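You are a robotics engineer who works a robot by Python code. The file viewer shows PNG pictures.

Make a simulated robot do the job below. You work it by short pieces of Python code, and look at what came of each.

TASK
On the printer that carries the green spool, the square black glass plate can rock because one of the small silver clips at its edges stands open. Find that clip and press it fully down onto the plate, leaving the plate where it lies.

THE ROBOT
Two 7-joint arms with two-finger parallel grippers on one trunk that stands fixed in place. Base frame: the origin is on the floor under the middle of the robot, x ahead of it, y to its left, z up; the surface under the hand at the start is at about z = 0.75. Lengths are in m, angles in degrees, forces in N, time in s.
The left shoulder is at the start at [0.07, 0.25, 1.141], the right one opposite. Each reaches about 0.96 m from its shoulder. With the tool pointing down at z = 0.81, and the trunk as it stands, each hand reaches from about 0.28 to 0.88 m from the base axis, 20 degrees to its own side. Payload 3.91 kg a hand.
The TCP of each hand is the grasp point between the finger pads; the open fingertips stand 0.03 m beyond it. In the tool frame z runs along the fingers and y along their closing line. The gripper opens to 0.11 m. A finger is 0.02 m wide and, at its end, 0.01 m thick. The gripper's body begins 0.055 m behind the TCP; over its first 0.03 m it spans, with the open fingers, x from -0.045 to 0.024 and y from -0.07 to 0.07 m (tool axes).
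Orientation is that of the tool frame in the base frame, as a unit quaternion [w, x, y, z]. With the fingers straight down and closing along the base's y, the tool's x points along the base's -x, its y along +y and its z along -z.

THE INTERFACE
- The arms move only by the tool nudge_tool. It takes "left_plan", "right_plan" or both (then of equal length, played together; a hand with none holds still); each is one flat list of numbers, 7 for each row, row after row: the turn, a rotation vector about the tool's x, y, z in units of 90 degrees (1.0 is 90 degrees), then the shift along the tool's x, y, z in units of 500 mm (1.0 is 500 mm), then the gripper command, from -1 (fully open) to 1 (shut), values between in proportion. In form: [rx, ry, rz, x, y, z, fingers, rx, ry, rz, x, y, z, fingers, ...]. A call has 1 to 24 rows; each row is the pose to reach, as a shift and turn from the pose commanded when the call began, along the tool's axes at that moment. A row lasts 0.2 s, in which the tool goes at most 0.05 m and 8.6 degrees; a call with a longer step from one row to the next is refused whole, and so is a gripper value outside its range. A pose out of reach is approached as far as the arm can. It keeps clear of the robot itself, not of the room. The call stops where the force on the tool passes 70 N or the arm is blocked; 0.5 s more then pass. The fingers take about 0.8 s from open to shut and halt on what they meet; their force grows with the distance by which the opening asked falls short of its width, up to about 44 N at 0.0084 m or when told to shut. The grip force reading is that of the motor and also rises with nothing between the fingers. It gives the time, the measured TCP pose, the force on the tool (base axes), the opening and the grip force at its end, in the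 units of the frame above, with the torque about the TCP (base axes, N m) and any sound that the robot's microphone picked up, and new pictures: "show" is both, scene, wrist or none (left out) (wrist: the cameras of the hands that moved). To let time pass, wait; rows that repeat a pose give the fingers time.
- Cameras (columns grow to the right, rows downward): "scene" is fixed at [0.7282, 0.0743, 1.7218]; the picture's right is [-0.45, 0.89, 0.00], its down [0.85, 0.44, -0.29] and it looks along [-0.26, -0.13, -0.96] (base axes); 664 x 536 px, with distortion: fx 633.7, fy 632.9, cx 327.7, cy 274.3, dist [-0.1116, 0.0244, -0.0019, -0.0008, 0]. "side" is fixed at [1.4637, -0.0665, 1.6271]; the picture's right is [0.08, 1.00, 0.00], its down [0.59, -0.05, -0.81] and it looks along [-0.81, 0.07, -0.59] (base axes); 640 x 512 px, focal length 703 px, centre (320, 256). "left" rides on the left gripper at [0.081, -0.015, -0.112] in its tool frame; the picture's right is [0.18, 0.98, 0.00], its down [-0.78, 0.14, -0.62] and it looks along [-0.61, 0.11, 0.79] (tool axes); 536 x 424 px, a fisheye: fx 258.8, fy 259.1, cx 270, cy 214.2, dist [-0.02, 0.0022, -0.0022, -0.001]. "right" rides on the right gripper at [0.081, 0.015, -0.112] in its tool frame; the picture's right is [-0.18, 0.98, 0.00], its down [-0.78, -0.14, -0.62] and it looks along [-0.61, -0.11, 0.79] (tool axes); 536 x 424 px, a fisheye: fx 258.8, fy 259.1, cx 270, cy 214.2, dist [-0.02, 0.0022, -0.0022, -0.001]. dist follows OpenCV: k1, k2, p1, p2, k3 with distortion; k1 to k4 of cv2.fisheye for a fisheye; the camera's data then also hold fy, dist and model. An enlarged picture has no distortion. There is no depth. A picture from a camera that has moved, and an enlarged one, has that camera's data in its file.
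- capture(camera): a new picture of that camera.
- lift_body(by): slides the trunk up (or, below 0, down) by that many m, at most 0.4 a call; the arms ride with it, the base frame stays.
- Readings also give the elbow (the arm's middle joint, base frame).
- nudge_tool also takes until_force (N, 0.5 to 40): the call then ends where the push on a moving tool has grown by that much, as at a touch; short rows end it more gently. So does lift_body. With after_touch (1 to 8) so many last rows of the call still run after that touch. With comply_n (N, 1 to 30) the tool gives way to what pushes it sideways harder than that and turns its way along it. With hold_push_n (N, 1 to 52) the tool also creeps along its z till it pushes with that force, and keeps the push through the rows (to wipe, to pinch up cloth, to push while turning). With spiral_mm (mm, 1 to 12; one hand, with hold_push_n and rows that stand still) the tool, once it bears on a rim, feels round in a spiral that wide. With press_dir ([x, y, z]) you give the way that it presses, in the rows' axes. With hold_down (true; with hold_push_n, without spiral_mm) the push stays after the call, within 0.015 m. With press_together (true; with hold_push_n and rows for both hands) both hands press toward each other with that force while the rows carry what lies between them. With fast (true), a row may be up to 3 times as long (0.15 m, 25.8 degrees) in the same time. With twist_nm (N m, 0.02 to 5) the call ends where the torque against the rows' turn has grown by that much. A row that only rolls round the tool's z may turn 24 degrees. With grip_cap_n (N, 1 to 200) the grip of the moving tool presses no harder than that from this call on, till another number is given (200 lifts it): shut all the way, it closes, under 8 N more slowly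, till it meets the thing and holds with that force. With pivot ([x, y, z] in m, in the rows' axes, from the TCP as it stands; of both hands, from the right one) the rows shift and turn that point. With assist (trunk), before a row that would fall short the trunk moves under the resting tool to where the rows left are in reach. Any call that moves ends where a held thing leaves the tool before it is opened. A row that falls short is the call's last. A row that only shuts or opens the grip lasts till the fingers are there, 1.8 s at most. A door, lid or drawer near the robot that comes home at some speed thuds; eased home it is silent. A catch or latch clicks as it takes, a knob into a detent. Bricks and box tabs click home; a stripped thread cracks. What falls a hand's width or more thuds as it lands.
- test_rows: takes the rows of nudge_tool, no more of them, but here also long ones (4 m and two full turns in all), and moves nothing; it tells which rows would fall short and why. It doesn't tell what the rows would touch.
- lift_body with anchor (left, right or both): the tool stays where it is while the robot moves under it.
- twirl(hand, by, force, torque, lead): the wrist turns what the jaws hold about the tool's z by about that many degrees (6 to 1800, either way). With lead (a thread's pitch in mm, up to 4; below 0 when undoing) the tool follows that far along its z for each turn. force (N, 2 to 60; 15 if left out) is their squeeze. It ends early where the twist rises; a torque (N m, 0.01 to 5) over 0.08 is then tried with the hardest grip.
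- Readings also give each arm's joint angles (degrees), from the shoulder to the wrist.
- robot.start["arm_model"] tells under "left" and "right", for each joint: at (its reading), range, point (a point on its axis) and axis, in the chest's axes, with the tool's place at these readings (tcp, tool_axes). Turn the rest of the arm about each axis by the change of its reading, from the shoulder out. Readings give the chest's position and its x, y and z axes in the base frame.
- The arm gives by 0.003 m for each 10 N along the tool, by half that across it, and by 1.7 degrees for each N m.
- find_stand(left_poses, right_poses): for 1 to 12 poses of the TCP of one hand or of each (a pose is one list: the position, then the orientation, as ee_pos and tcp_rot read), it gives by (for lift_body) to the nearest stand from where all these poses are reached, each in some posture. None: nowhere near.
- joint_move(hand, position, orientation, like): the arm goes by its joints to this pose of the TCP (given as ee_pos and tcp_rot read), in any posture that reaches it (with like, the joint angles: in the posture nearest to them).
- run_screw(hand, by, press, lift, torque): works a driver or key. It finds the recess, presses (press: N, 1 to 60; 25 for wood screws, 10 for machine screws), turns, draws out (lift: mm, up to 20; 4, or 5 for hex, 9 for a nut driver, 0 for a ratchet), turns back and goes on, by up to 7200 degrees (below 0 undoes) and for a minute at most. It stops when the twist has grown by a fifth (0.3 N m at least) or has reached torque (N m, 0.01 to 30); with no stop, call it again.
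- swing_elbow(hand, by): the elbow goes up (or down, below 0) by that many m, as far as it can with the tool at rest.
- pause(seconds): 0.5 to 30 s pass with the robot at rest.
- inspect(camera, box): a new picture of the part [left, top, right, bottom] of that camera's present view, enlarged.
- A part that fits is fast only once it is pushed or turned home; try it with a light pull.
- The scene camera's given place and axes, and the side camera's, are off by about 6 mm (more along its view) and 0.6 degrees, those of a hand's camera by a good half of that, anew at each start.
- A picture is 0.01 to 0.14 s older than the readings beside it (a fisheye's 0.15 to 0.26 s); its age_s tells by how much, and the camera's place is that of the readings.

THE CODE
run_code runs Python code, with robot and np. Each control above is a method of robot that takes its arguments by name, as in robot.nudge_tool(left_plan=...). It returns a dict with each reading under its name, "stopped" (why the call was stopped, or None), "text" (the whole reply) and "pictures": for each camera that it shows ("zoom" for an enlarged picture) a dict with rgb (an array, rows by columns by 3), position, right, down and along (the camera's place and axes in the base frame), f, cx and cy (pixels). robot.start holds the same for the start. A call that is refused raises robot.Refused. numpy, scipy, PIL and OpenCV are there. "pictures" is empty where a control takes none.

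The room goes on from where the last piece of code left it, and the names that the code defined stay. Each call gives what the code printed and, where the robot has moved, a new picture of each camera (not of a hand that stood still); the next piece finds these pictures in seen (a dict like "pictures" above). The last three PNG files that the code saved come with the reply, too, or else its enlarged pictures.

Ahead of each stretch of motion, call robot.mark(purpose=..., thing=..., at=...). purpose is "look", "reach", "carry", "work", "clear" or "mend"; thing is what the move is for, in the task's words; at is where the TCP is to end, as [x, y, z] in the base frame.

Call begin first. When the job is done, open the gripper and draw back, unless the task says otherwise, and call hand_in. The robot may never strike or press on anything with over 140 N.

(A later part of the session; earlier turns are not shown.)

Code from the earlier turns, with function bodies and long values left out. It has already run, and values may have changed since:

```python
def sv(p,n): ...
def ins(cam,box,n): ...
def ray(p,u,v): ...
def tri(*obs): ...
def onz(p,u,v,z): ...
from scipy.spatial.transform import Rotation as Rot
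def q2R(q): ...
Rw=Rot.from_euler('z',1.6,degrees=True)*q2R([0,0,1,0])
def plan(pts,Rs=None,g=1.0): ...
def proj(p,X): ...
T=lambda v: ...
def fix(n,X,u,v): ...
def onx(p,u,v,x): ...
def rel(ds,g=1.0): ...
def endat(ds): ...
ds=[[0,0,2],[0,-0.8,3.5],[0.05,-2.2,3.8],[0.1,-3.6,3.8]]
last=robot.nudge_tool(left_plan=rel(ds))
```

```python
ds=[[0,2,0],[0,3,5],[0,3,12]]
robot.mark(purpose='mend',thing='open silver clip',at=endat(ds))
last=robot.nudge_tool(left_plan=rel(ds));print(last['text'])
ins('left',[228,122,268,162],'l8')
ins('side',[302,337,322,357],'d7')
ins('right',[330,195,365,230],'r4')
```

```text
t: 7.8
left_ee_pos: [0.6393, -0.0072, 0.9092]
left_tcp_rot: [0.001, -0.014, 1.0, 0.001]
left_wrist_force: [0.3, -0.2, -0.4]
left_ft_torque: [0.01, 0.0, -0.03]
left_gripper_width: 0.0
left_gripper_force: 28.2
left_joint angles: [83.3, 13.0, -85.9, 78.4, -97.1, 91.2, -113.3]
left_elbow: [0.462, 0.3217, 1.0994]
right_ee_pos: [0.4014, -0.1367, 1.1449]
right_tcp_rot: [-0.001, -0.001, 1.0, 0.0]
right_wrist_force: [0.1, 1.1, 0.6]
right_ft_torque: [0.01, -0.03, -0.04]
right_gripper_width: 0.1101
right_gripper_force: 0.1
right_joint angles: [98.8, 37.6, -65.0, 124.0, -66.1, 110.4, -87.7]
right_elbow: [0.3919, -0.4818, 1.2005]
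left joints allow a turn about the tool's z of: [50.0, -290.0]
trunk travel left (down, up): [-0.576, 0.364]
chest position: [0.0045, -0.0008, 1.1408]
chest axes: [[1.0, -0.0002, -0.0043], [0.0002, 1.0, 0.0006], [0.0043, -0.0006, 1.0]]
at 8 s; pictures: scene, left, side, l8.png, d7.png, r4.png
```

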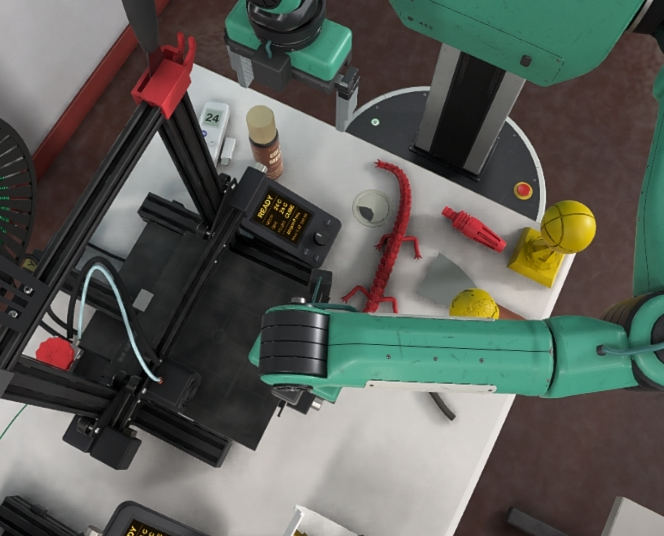

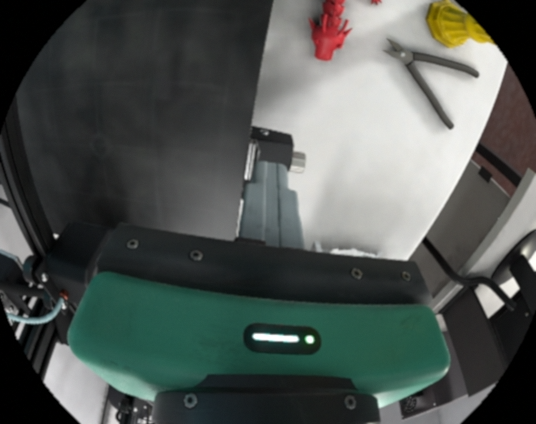

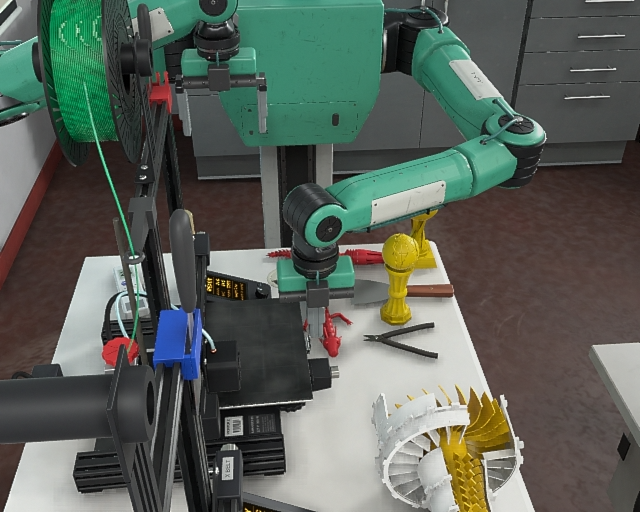

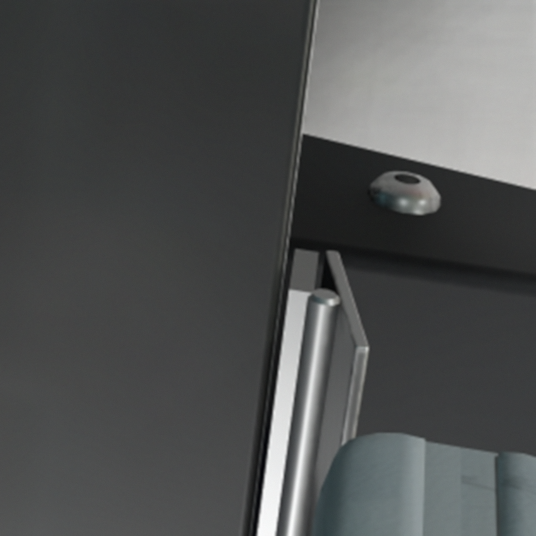

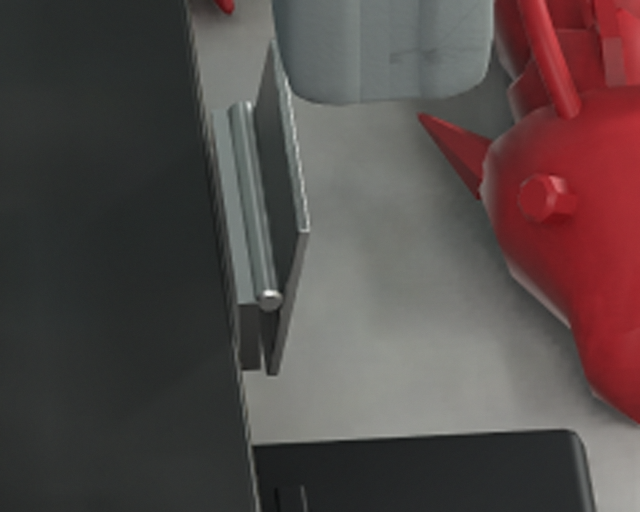

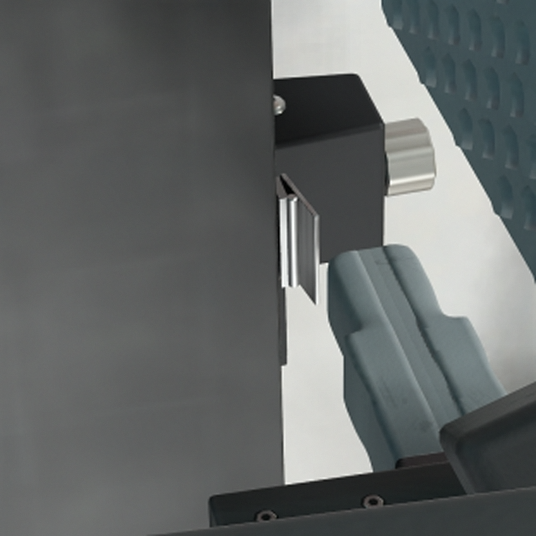

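```python
P=np.array(last['left_ee_pos']);R=q2R(last['left_tcp_rot'])
fix('d7',T([-0.0095,0,0.03]),391,102)
fix('l8',T([0.0095,0,0.03]),461,447)
print('hinge -x',tri(('d7c',240,109),('l8c',324,298)))
print('top -x',tri(('d7c',275,42),('l8c',363,348)))
print('hinge +x',onz('d7c',269,300,0.8587))
print('bed',onz('d7',269,300,0.855)-onz('d3',280,297,0.855))
print('handle top -x (start)',tri(('s1',272,255),('l1',332,362)),'+x',tri(('s1',147,520),('l1',368,476),('l3',156,359)))
print('tube top',tri(('scene',100,266),('side',128,293)))
ex=np.array([np.cos(np.radians(1.6)),np.sin(np.radians(1.6)),0]);ey=np.array([-ex[1],ex[0],0]);ez=np.array([0,0,1.])
H=np.array([0.6407,-0.0198,0.8588])
def RR(al,roll=90): return Rot.from_rotvec(-np.radians(al)*ex)*Rot.from_euler('z',roll,degrees=True)*Rw
AL=55
u=lambda al:np.sin(np.radians(al))*ey+np.cos(np.radians(al))*ez
tip0=T([0,0,0.03]);tip1=H+u(AL)*0.014
N=16;pts=[];Rs=[];gs=[]
w=np.minimum(1,np.minimum(np.arange(1,N+1),np.arange(N,0,-1))/2.5);S=np.cumsum(w)/w.sum()
gop=1-2*0.042/0.11
for s in S:
    Ri=RR(AL*s,90*s);tip=tip0+(tip1-tip0)*s+ez*0.016*np.sin(np.pi*s)**0.8*(s<0.9999)
    pts.append(tip-Ri.apply([0,0,0.03]));Rs.append(Ri);gs.append(gop)
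    cs=np.array([tip+Ri.apply([a_,b_,0]) for a_ in(-.01,.01) for b_ in(-.032,.032)])
    print(round(s,2),cs[cs[:,2].argmin()].round(3))
pl=plan(pts,Rs,gs)
print(robot.test_rows(left_plan=pl)['text'])
```

```text
d7 [367.4  63.1] (391, 102) [-0.0027 -0.0021  0.0027]
l8 [469.1 462.9] (461, 447) [0.0009 0.0009 0.0005]
hinge -x (array([ 0.628 , -0.02  ,  0.8602]), [0.0005, 0.0005])
top -x (array([ 0.6279, -0.0164,  0.8688]), [0.0005, 0.0005])
hinge +x [ 0.6541 -0.0194  0.8587]
bed [ 0.0008 -0.0233  0.    ]
handle top -x (start) (array([0.6597, 0.0056, 0.8335]), [0.0006, 0.0006]) +x (array([0.7006, 0.0075, 0.8337]), [0.0006, 0.0013, 0.001])
tube top (array([ 0.6481, -0.2812,  0.9827]), [0.0025, 0.0025])
0.03 [0.647 0.025 0.88 ]
0.08 [0.644 0.026 0.881]
0.15 [0.641 0.026 0.881]
0.22 [0.637 0.025 0.881]
0.29 [0.634 0.024 0.88 ]
0.36 [0.63  0.023 0.879]
0.43 [0.627 0.021 0.877]
0.5 [0.624 0.018 0.875]
0.57 [0.621 0.015 0.873]
0.64 [0.618 0.012 0.871]
0.71 [0.615 0.009 0.869]
0.78 [0.613 0.006 0.867]
0.85 [0.611 0.003 0.865]
0.92 [ 0.61  -0.     0.862]
0.97 [ 0.609 -0.002  0.86 ]
1.0 [ 0.672 -0.002  0.859]
every row is in reach
at 8 s; pictures: scene, side
```

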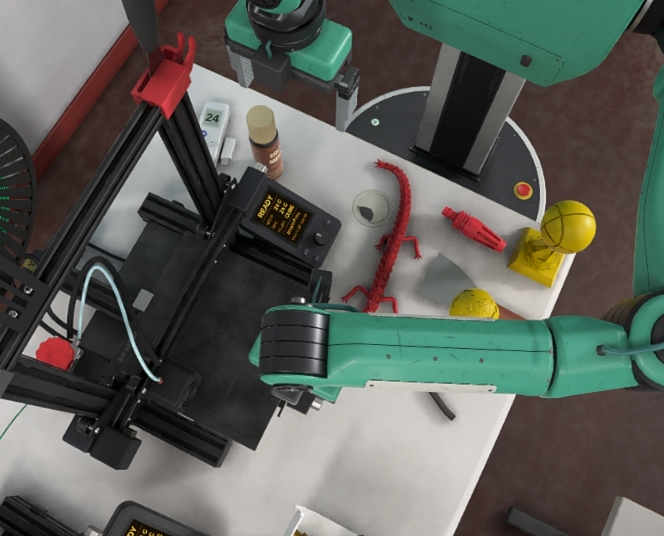

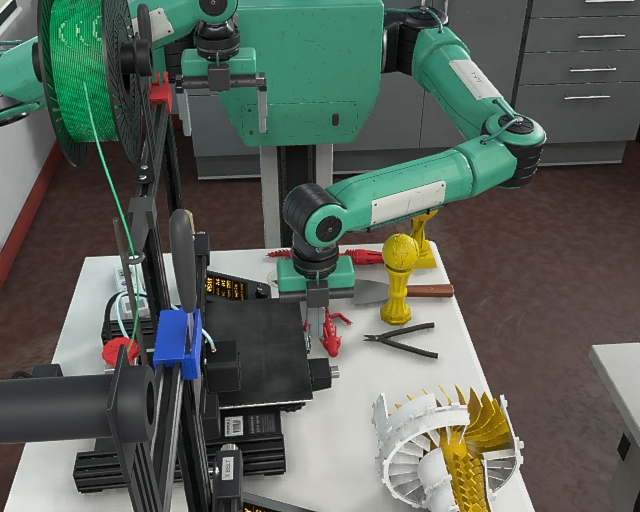

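```python
tip1=H+u(AL)*0.018;pts=[]
for s,Ri in zip(S,Rs):
    tip=tip0+(tip1-tip0)*s+ez*0.012*max(0,np.sin(np.pi*s))
    pts.append(tip-Ri.apply([0,0,0.03]))
robot.mark(purpose='reach',thing='open silver clip',at=[float(x) for x in pts[-1]])
last=robot.nudge_tool(left_plan=plan(pts,Rs,gs));print(last['text']);print(pts[-1])
P=np.array(last['left_ee_pos']);R=q2R(last['left_tcp_rot'])
print(np.degrees((R*RR(AL).inv()).as_rotvec()))
ins('left',[215,95,325,205],'l9')
ins('side',[298,325,338,365],'d8')
ins('scene',[272,368,322,418],'s3')
```

```text
t: 12.1
left_ee_pos: [0.6404, 0.0192, 0.886]
left_tcp_rot: [0.323, 0.636, -0.618, 0.33]
left_wrist_force: [0.2, 0.2, 0.2]
left_ft_torque: [-0.01, 0.03, -0.02]
left_gripper_width: 0.0419
left_gripper_force: 0.1
left_joint angles: [57.8, 30.5, -62.6, 87.3, -78.8, 56.7, -50.0]
left_elbow: [0.3737, 0.4397, 0.9634]
right_ee_pos: [0.4029, -0.1369, 1.1441]
right_tcp_rot: [-0.001, -0.001, 1.0, 0.0]
right_wrist_force: [-0.3, 0.7, -0.3]
right_ft_torque: [-0.01, -0.02, 0.01]
right_gripper_width: 0.1101
right_gripper_force: 0.0
right_joint angles: [98.8, 37.6, -65.0, 124.0, -66.1, 110.5, -87.7]
right_elbow: [0.3919, -0.4818, 1.2005]
left joints allow a turn about the tool's z of: [120.0, -290.0]
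trunk travel left (down, up): [-0.576, 0.364]
chest position: [0.004, 0.0, 1.1416]
chest axes: [[1.0, 0.0, -0.004], [0.0, 1.0, 0.0001], [0.004, -0.0001, 1.0]]
[0.63960214 0.01950397 0.88633167]
[-0.01739575  0.17015786 -0.04405753]
at 12 s; pictures: scene, left, side, l9.png, d8.png, s3.png
```

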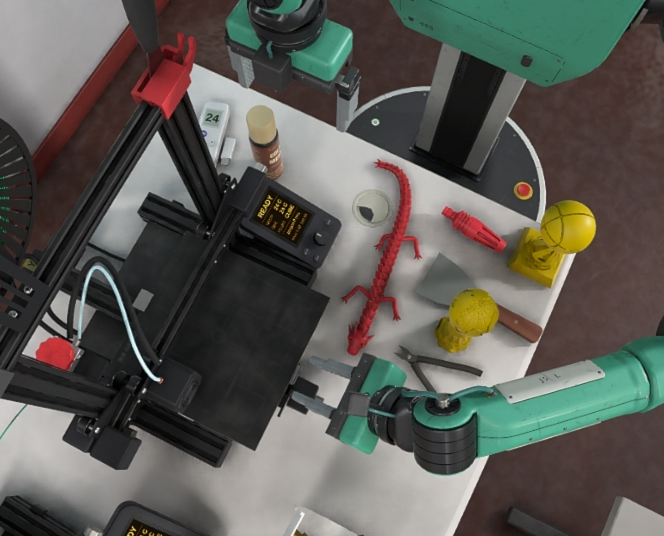

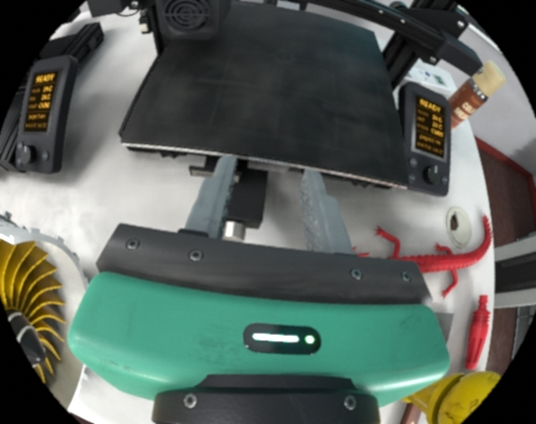

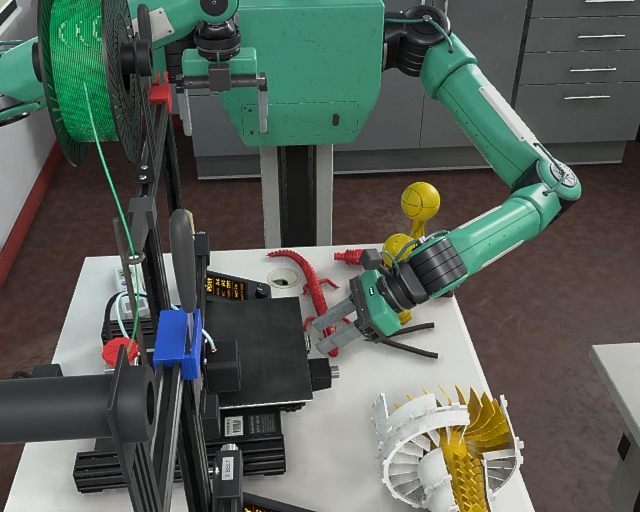

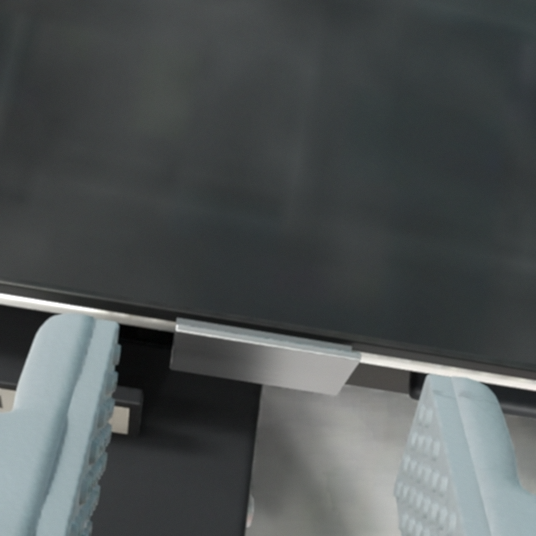

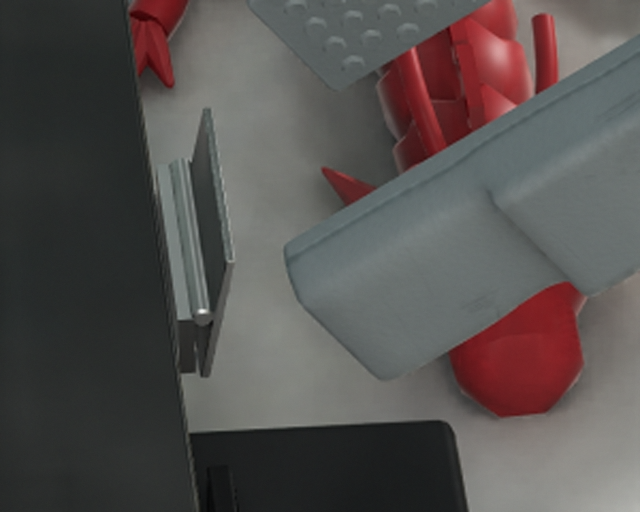

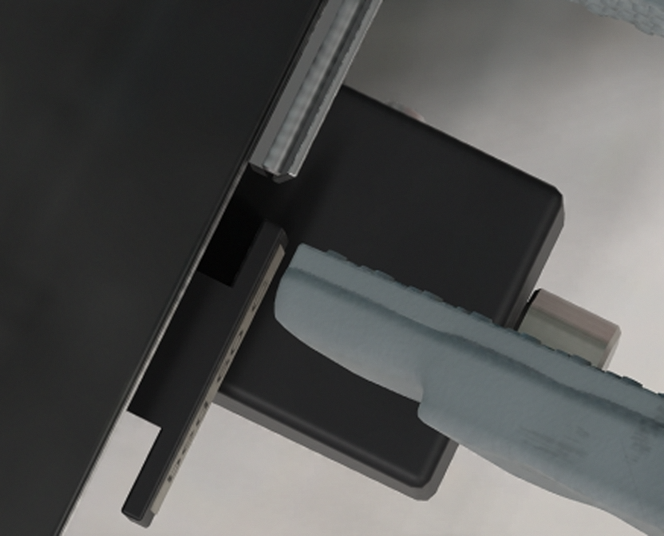

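```python
fix('d8',T([0,0,0.03]),(337+282)/2,(93+246)/2)
fix('l9',T([0.01,0,0.03]),272.5,348)
fix('s3',T([0.01,-0.021,0.03]),300,243)
print(proj('d8c',T([-0.01,0.021,0.03])),proj('d8c',T([0.01,-0.021,0.03])))
print(proj('l9c',T([0.01,-0.021,0.03])),proj('l9c',T([0.01,0.021,0.03])))
tp=tri(('d8c',231,262),('l9c',177,330),('s3c',297,175));print('top +x',tp)
print(tri(('d8c',231,262),('l9c',177,330)),tri(('d8c',231,262),('s3c',297,175)),tri(('l9c',177,330),('s3c',297,175)))
print('top -x',tri(('d8c',207,109),('l9c',360,357)))
print('hinge +x',tri(('d8c',203,317),('s3c',275,172)),onx('d8c',203,317,tp[0][0]))
```

```text
d8 [288.7 146.2] (309.5, 169.5) [-0.0021 -0.0024  0.0021]
l9 [278.4 349.6] (272.5, 348) [-0.0008  0.0001  0.    ]
s3 [294.  219.4] (300, 243) [-0.0022 -0.002   0.0004]
[337.4 100. ] [281.1 240.8]
[121.2 323.4] [419.6 372.1]
top +x (array([ 0.6545, -0.0161,  0.867 ]), [0.0003, 0.0004, 0.0005])
(array([ 0.6548, -0.0163,  0.8672]), [0.0002, 0.0002]) (array([ 0.654 , -0.016 ,  0.8662]), [0.0001, 0.0001]) (array([ 0.6544, -0.0156,  0.8689]), [0.0002, 0.0002])
top -x (array([ 0.6274, -0.0173,  0.8676]), [0.0002, 0.0002])
hinge +x (array([ 0.6542, -0.0196,  0.8575]), [0.0, 0.0]) [ 0.6545 -0.0196  0.8578]
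at 12 s; pictures: none, as the robot has not moved
```

```python
H=np.array([0.6408,-0.0200,0.8583])
vv=lambda al:np.cos(np.radians(al))*ey-np.sin(np.radians(al))*ez
tg=H+u(AL)*(0.0026+0.03)+vv(AL)*0.0005
pts=[P+(tg-P)*s for s in (0.25,0.6,0.88,1)]
robot.mark(purpose='reach',thing='open silver clip',at=[float(x) for x in tg])
last=robot.nudge_tool(left_plan=plan(pts,None,gop))
def st():
    global P,R
    P=np.array(last['left_ee_pos']);R=q2R(last['left_tcp_rot'])
    print('\n'.join(l for l in last['text'].split('\n') if not l.startswith(('right','chest','trunk','left joints'))))
    print('hinge in tool (mm)',(R.inv().apply(H-P)*1000).round(1))
st()
ins('left',[225,115,315,205],'l10')
ins('side',[298,325,338,365],'d9')
ins('scene',[272,355,322,405],'s4')
```

```text
t: 13.4
left_ee_pos: [0.6399, 0.0067, 0.8786]
left_tcp_rot: [0.324, 0.636, -0.618, 0.33]
left_wrist_force: [-0.1, -0.8, 0.9]
left_ft_torque: [0.01, 0.0, 0.03]
left_gripper_width: 0.0419
left_gripper_force: 0.1
left_joint angles: [57.4, 29.2, -63.3, 86.6, -79.7, 55.7, -49.8]
left_elbow: [0.3758, 0.4306, 0.9554]
hinge in tool (mm) [-1.4 -0.3 33.5]
at 13 s; pictures: scene, left, side, l10.png, d9.png, s4.png
```

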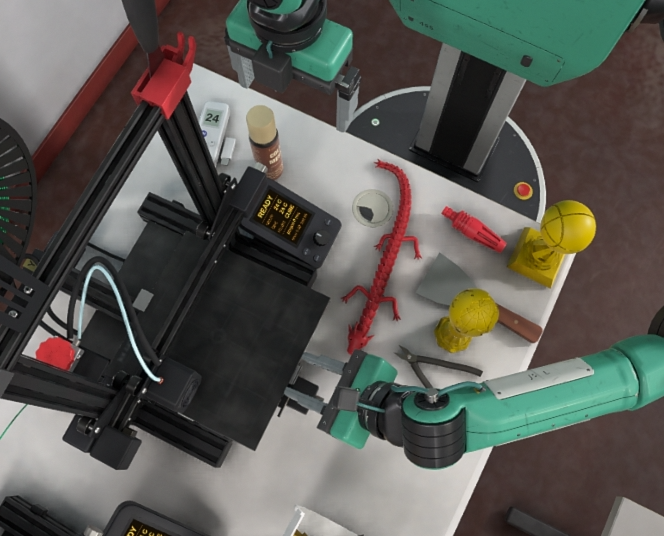

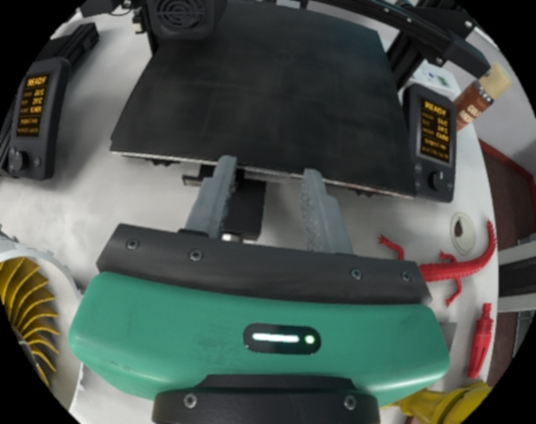

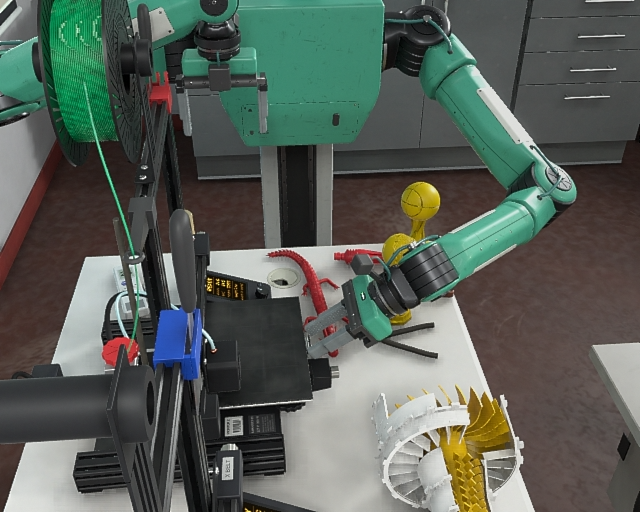

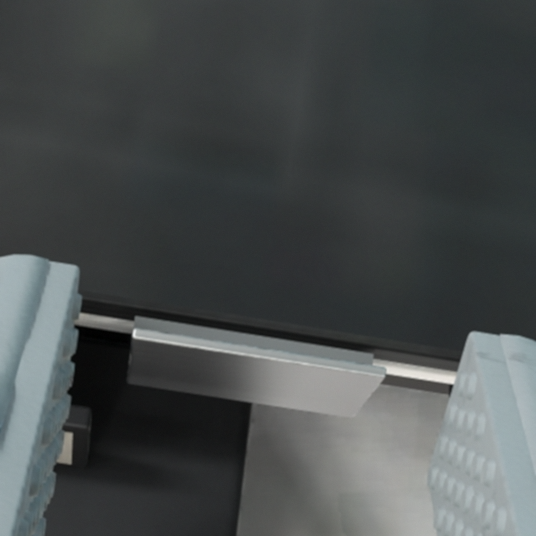

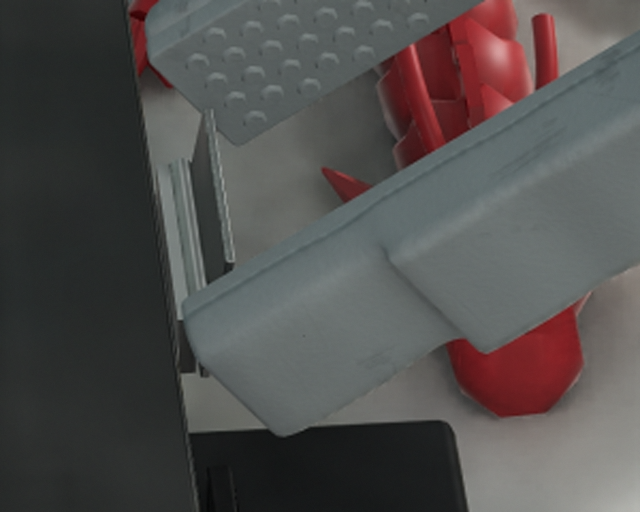

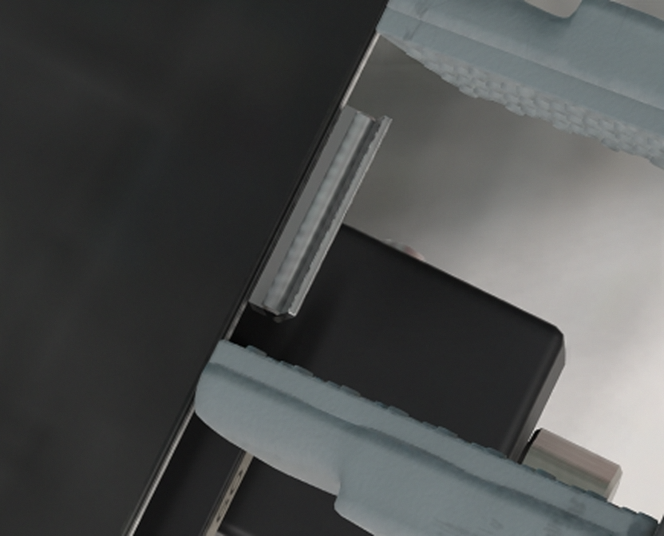

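```python
ds=[[0.2,-0.3,-1.4]]*3
robot.mark(purpose='reach',thing='open silver clip',at=endat(ds))
last=robot.nudge_tool(left_plan=rel(ds,[gop,gop,1.0]));st()
ins('left',[225,115,315,205],'l11')
ins('side',[298,325,338,365],'d10')
ins('scene',[272,355,322,405],'s5')
```

```text
t: 14.3
left_ee_pos: [0.6406, 0.0077, 0.8755]
left_tcp_rot: [0.322, 0.637, -0.617, 0.33]
left_wrist_force: [2.2, 2.1, 0.4]
left_mean force: [1.37, 0.67, -0.31]
left_ft_torque: [0.04, -0.04, 0.04]
left_gripper_width: 0.0276
left_gripper_force: 43.5
left_joint angles: [57.3, 29.0, -63.4, 86.3, -79.9, 55.6, -49.9]
left_elbow: [0.3788, 0.4274, 0.9556]
hinge in tool (mm) [ 1.8  0.6 32.5]
at 14 s; pictures: scene, left, side, l11.png, d10.png, s5.png
```

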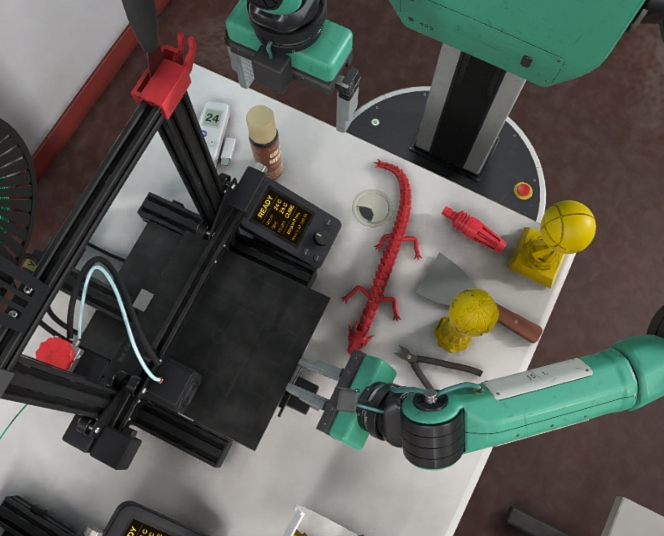

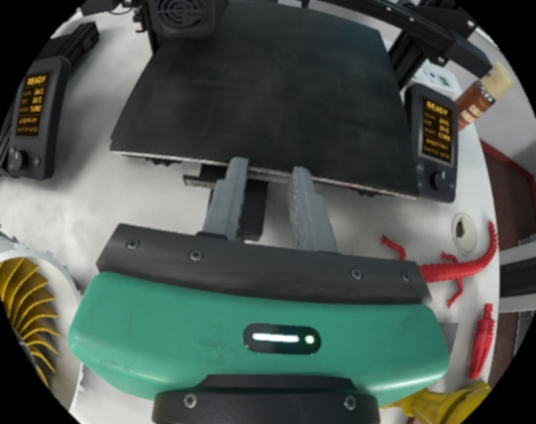

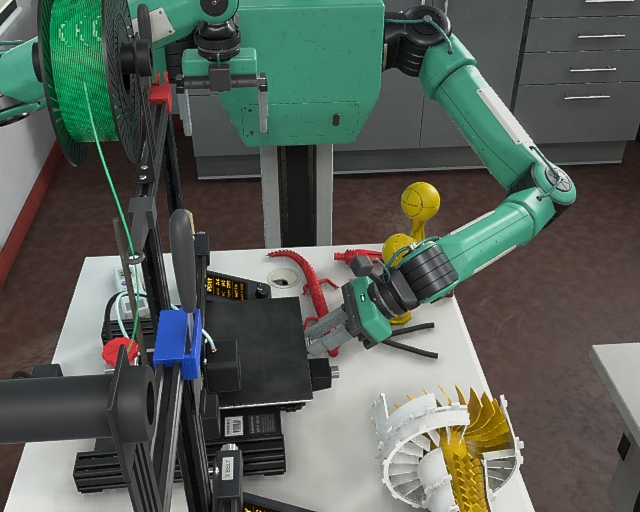

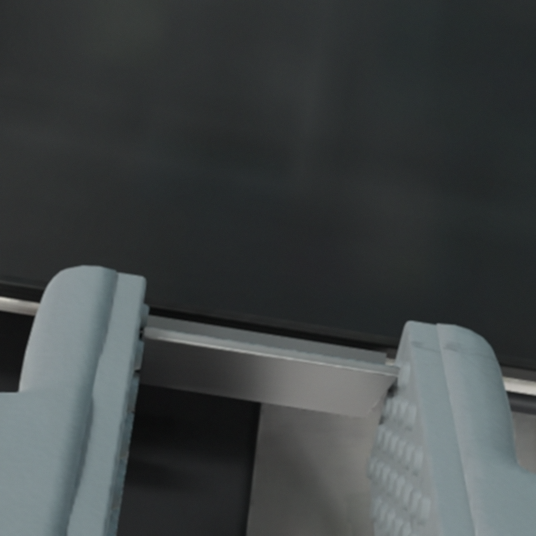

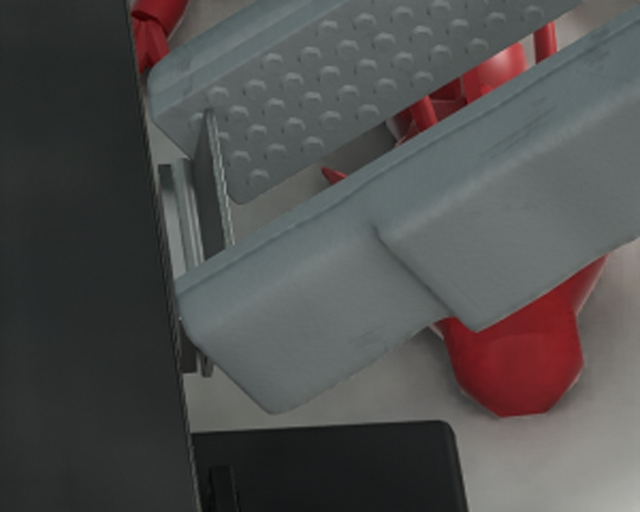

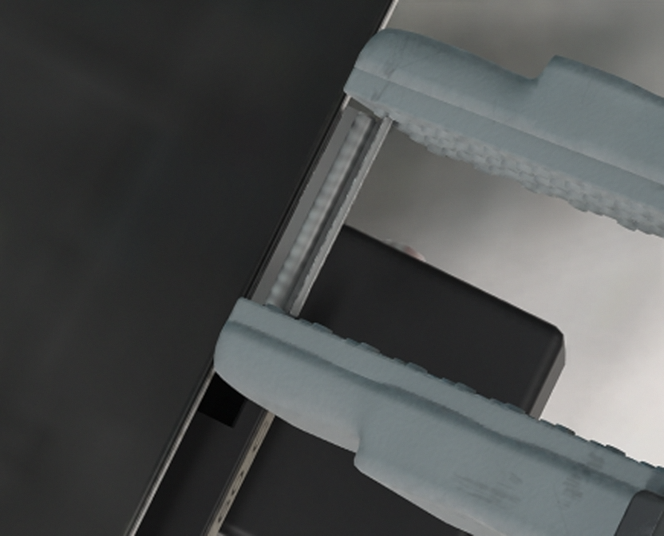

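```python
Ht=R.inv().apply(H-P)
ds=[list(ey*24.0*s) for s in (0.08,0.24,0.43,0.62,0.8,0.93,1)]
robot.mark(purpose='mend',thing='glass plate on its bed, back to where it lay',at=endat(ds))
last=robot.nudge_tool(left_plan=rel(ds),until_force=18);print(last['stopped']);st()
ins('left',[225,115,315,205],'l12')
ins('side',[316,336,336,356],'d11')
ins('side',[190,280,360,420],'b3')
```

```text
None
t: 16.0
left_ee_pos: [0.6399, 0.0297, 0.8745]
left_tcp_rot: [0.323, 0.637, -0.617, 0.331]
left_wrist_force: [6.2, -4.4, 0.1]
left_ft_torque: [-0.01, -0.1, 0.2]
left_gripper_width: 0.0276
left_gripper_force: 44.4
left_joint angles: [56.5, 31.6, -62.3, 87.3, -78.4, 56.4, -51.7]
left_elbow: [0.3663, 0.4433, 0.9568]
hinge in tool (mm) [15.2  0.6 50. ]
at 16 s; pictures: scene, left, side, l12.png, d11.png, b3.png
```

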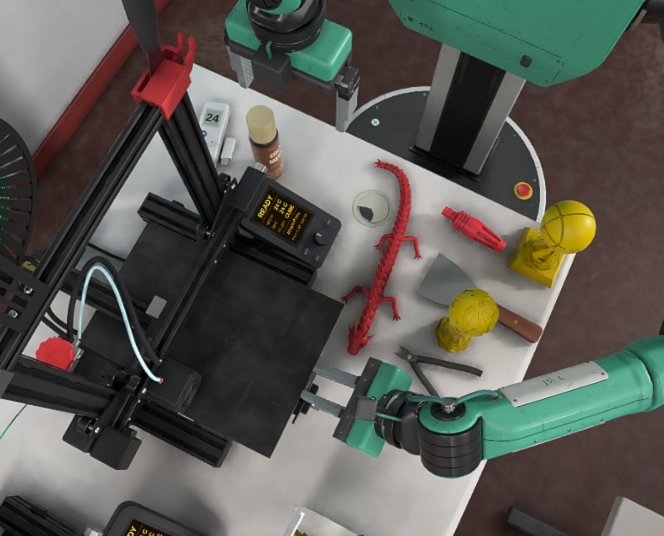

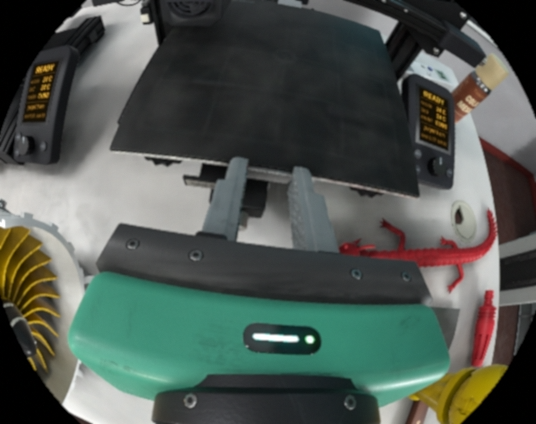

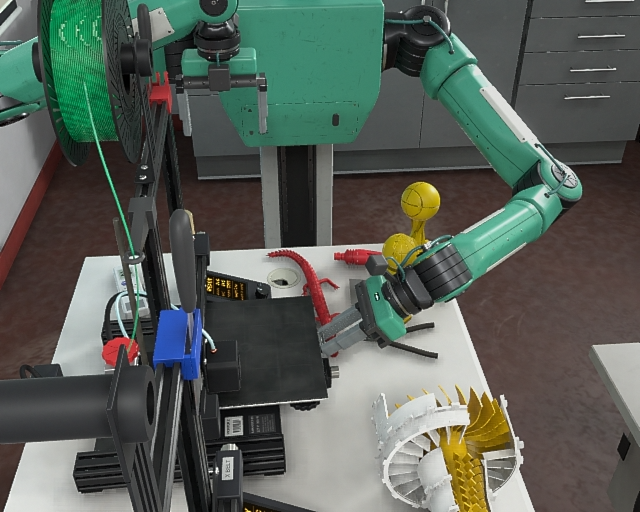

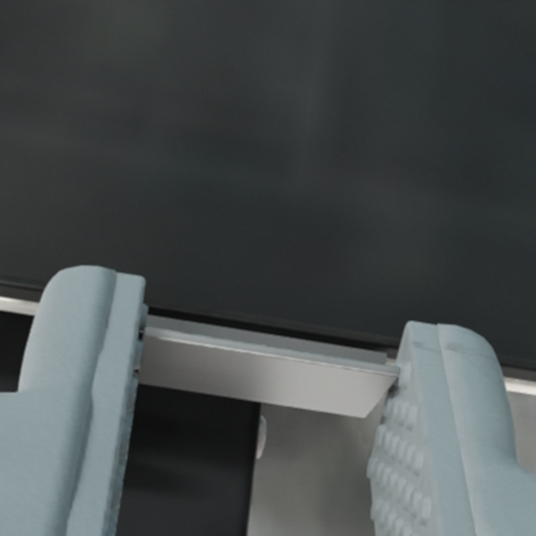

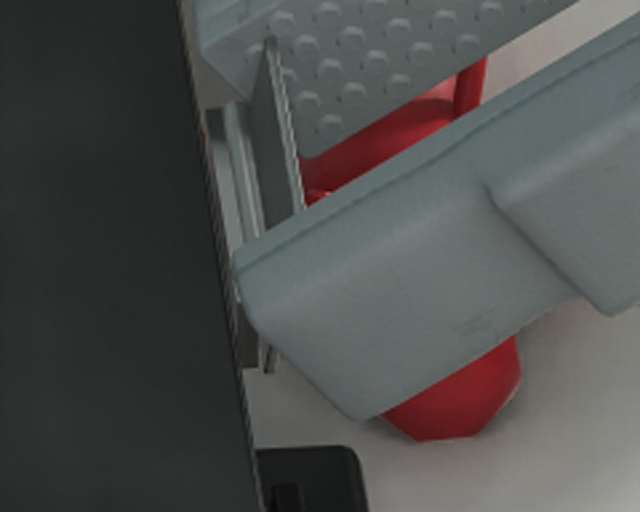

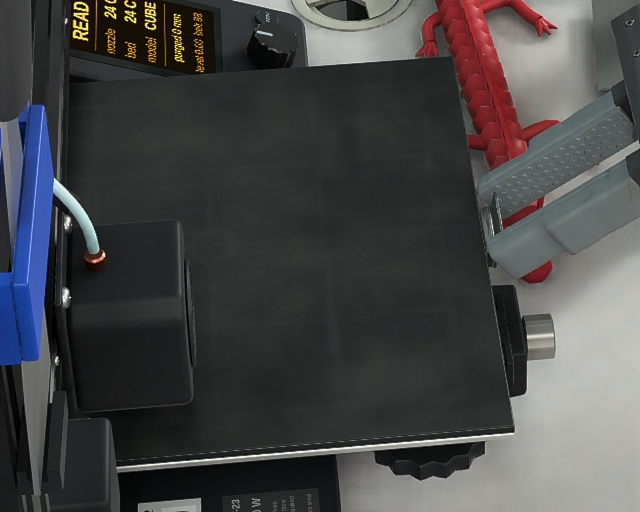

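```python
H=np.array([0.6402,0.0021,0.8583]);print(R.inv().apply(H-P))
piv=[0.002,0,0.0322]
def turn(angs,shift=(0,0,0)):
    out=[];sh=R.inv().apply(np.array(shift)/1000)
    for a_ in angs: out+=[0,-a_/90,0]+list(sh*a_/angs[-1]/0.5)+[1.0]
    R2=R*Rot.from_rotvec([0,-np.radians(angs[-1]),0])
    return [float(x) for x in out],[float(x) for x in T(piv)+np.array(shift)/1000-R2.apply(piv)]
pl,at=turn([2,6,11,16,21,26,31,35],(1,0.4,0))
robot.mark(purpose='work',thing='open silver clip',at=at)
last=robot.nudge_tool(left_plan=pl,pivot=piv,until_force=25);print(last['stopped']);st()
ins('left',[225,115,315,205],'l13')
ins('side',[316,336,336,356],'d12')
ins('right',[338,195,373,230],'r5')
```

```text
[0.00251021 0.0004871  0.03190222]
None
t: 18.0
left_ee_pos: [0.6404, 0.017, 0.888]
left_tcp_rot: [0.122, 0.707, -0.685, 0.123]
left_wrist_force: [-2.2, 1.7, 0.4]
left_ft_torque: [0.03, -0.12, 0.07]
left_gripper_width: 0.0276
left_gripper_force: 43.7
left_joint angles: [74.4, 23.5, -77.7, 85.4, -95.3, 77.0, -29.1]
left_elbow: [0.4339, 0.3927, 1.0425]
hinge in tool (mm) [ 3.9  0.5 33. ]
at 18 s; pictures: scene, left, side, l13.png, d12.png, r5.png
```

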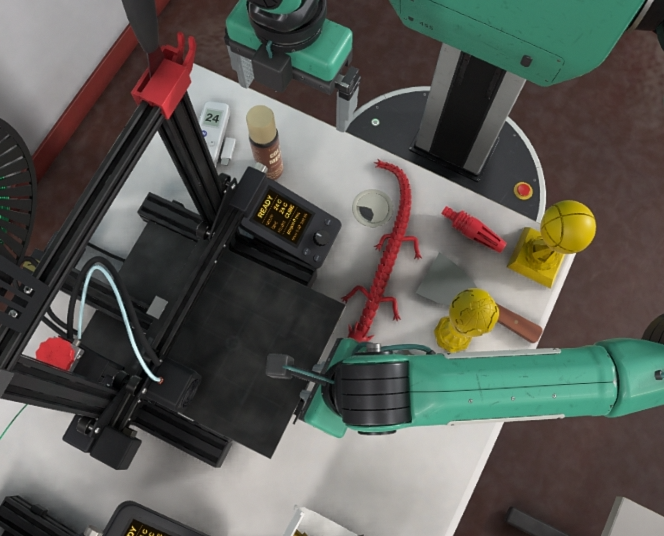

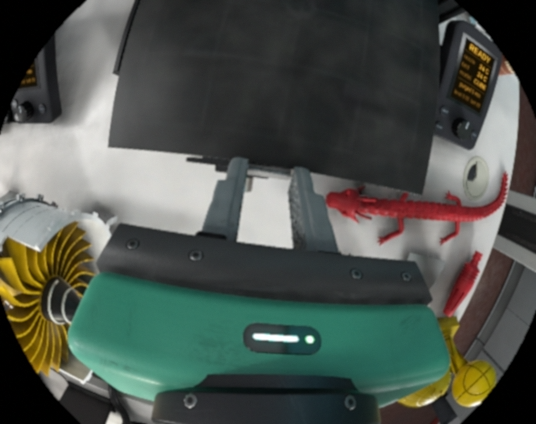

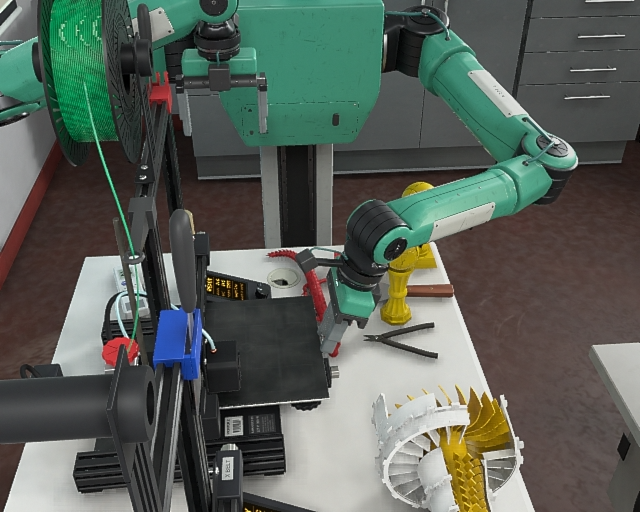

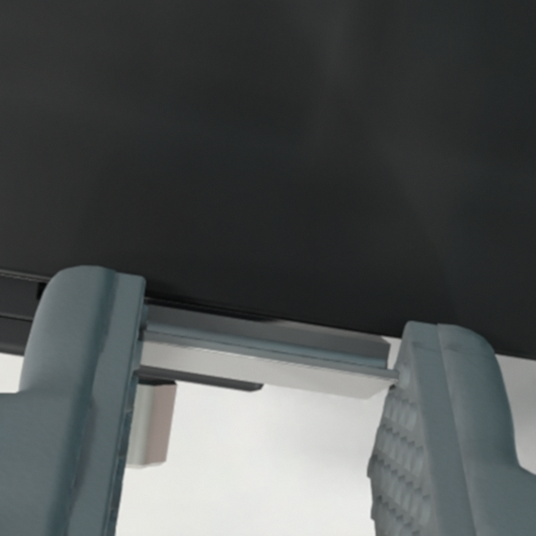

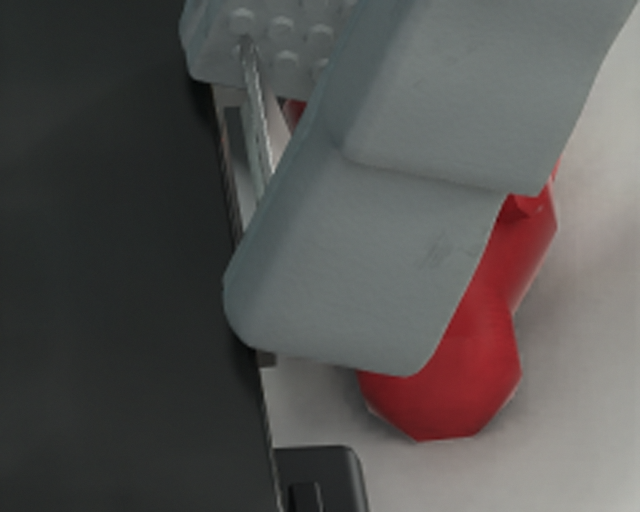

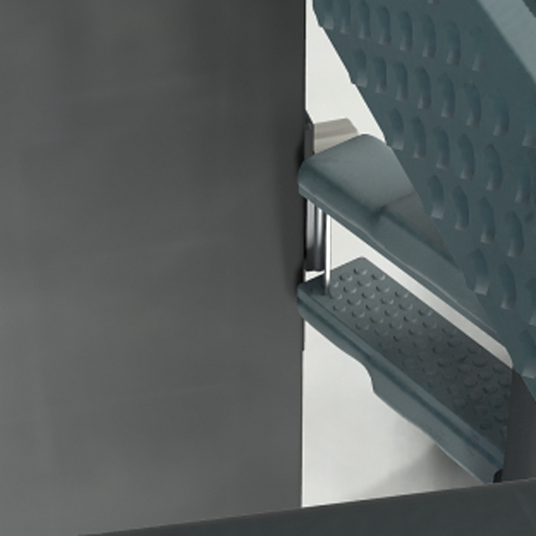

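```python
print('hotend -x top corner',onz('b',180,221,0.935),onz('a',226,318,0.935))
H=np.array([0.6402,0.0037,0.8583])
pl,at=turn([2,6,11,16,21,26,30],(-0.3,-0.3,0))
t=robot.test_rows(left_plan=pl);print(t['text'])
robot.mark(purpose='work',thing='open silver clip',at=at)
last=robot.nudge_tool(left_plan=pl,pivot=piv,until_force=20);print(last['stopped']);st()
ins('left',[225,115,315,205],'l14')
ins('side',[316,336,336,356],'d13')
ins('right',[338,195,373,230],'r6')
```

```text
hotend -x top corner [ 0.7118 -0.1241  0.935 ] [ 0.704 -0.116  0.935]
every row is in reach
None
t: 19.8
left_ee_pos: [0.6428, -0.0007, 0.8907]
left_tcp_rot: [-0.058, 0.716, -0.693, -0.061]
left_wrist_force: [-1.4, 0.7, 1.0]
left_ft_torque: [-0.11, -0.1, 0.07]
left_gripper_width: 0.0279
left_gripper_force: 44.0
left_joint angles: [83.5, 9.5, -89.3, 74.6, -99.9, 96.8, -23.1]
left_elbow: [0.4677, 0.295, 1.0993]
hinge in tool (mm) [ 1.   2.4 32.7]
at 20 s; pictures: scene, left, side, l14.png, d13.png, r6.png
```

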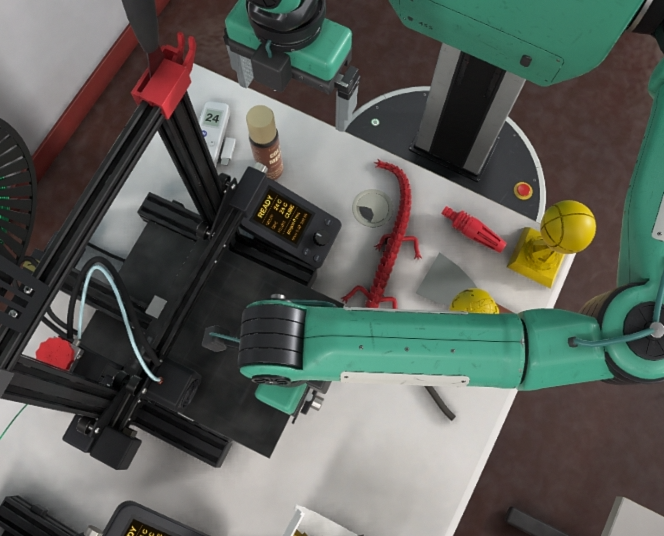

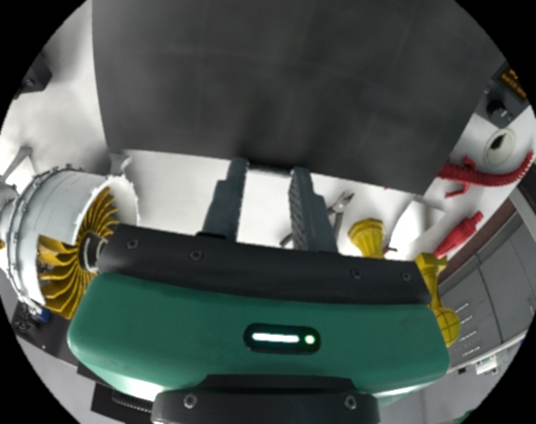

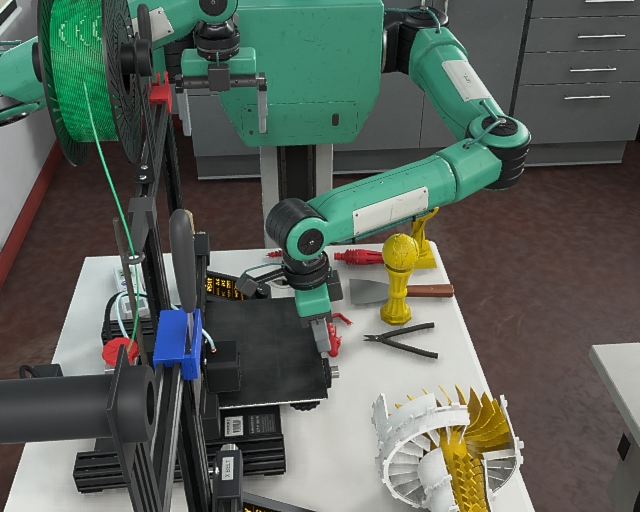

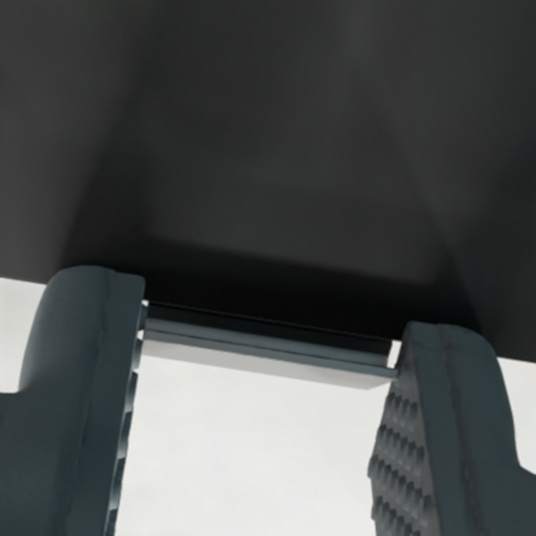

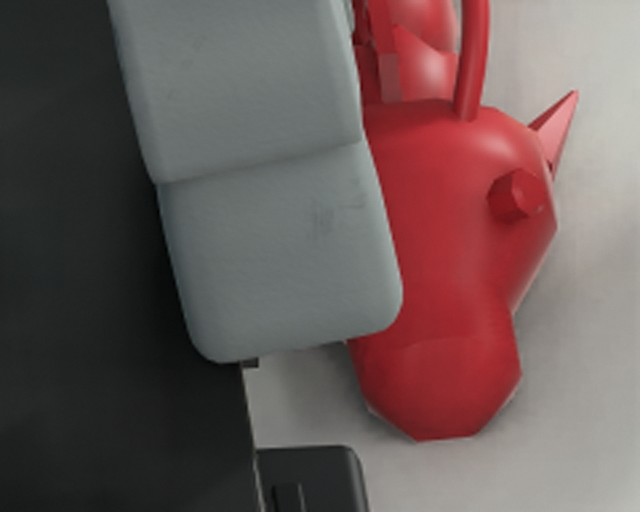

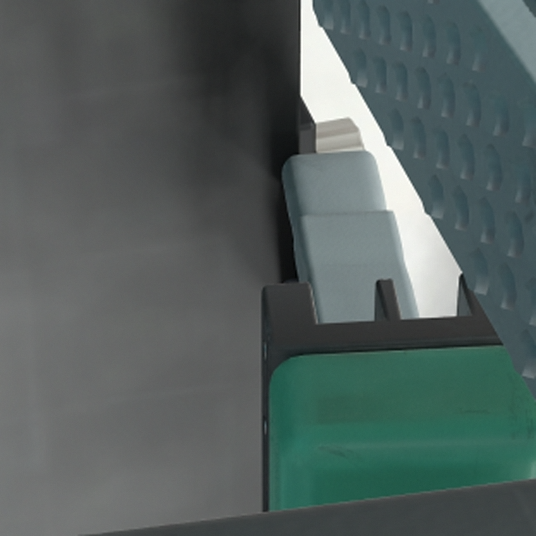

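```python
r=robot.capture(camera='left');print(r.keys())
Fs=[];Ts=[]
for i in range(3):
    last=robot.pause(seconds=0.5);Fs.append(last.get('left_mean force',last['left_wrist_force']));Ts.append(last['left_ft_torque'])
st();print(Fs,Ts)
F=np.mean(Fs,0);Tq=np.mean(Ts,0);print('about hinge',Tq+np.cross(P-T(piv),F))
ins('left',[270,152,310,192],'l15')
```

```text
dict_keys(['stopped', 'text', 'taken', 'pictures'])
t: 21.3
left_ee_pos: [0.6428, -0.0006, 0.8907]
left_tcp_rot: [-0.057, 0.716, -0.693, -0.061]
left_wrist_force: [-2.6, 0.4, -0.2]
left_mean force: [-2.55, 0.45, 1.07]
left_ft_torque: [-0.1, -0.16, 0.01]
left_gripper_width: 0.0275
left_gripper_force: 44.0
left_joint angles: [83.5, 9.5, -89.3, 74.6, -99.9, 96.7, -23.1]
left_elbow: [0.4656, 0.2963, 1.0971]
hinge in tool (mm) [ 1.1  2.4 32.7]
[[-2.34, 0.32, 0.61], [-2.63, 0.6, 1.13], [-2.55, 0.45, 1.07]] [[-0.06, -0.09, 0.02], [-0.09, -0.11, 0.03], [-0.1, -0.16, 0.01]]
about hinge [-0.10115112 -0.2006155   0.01162046]
at 21 s; pictures: scene, side, l15.png
```

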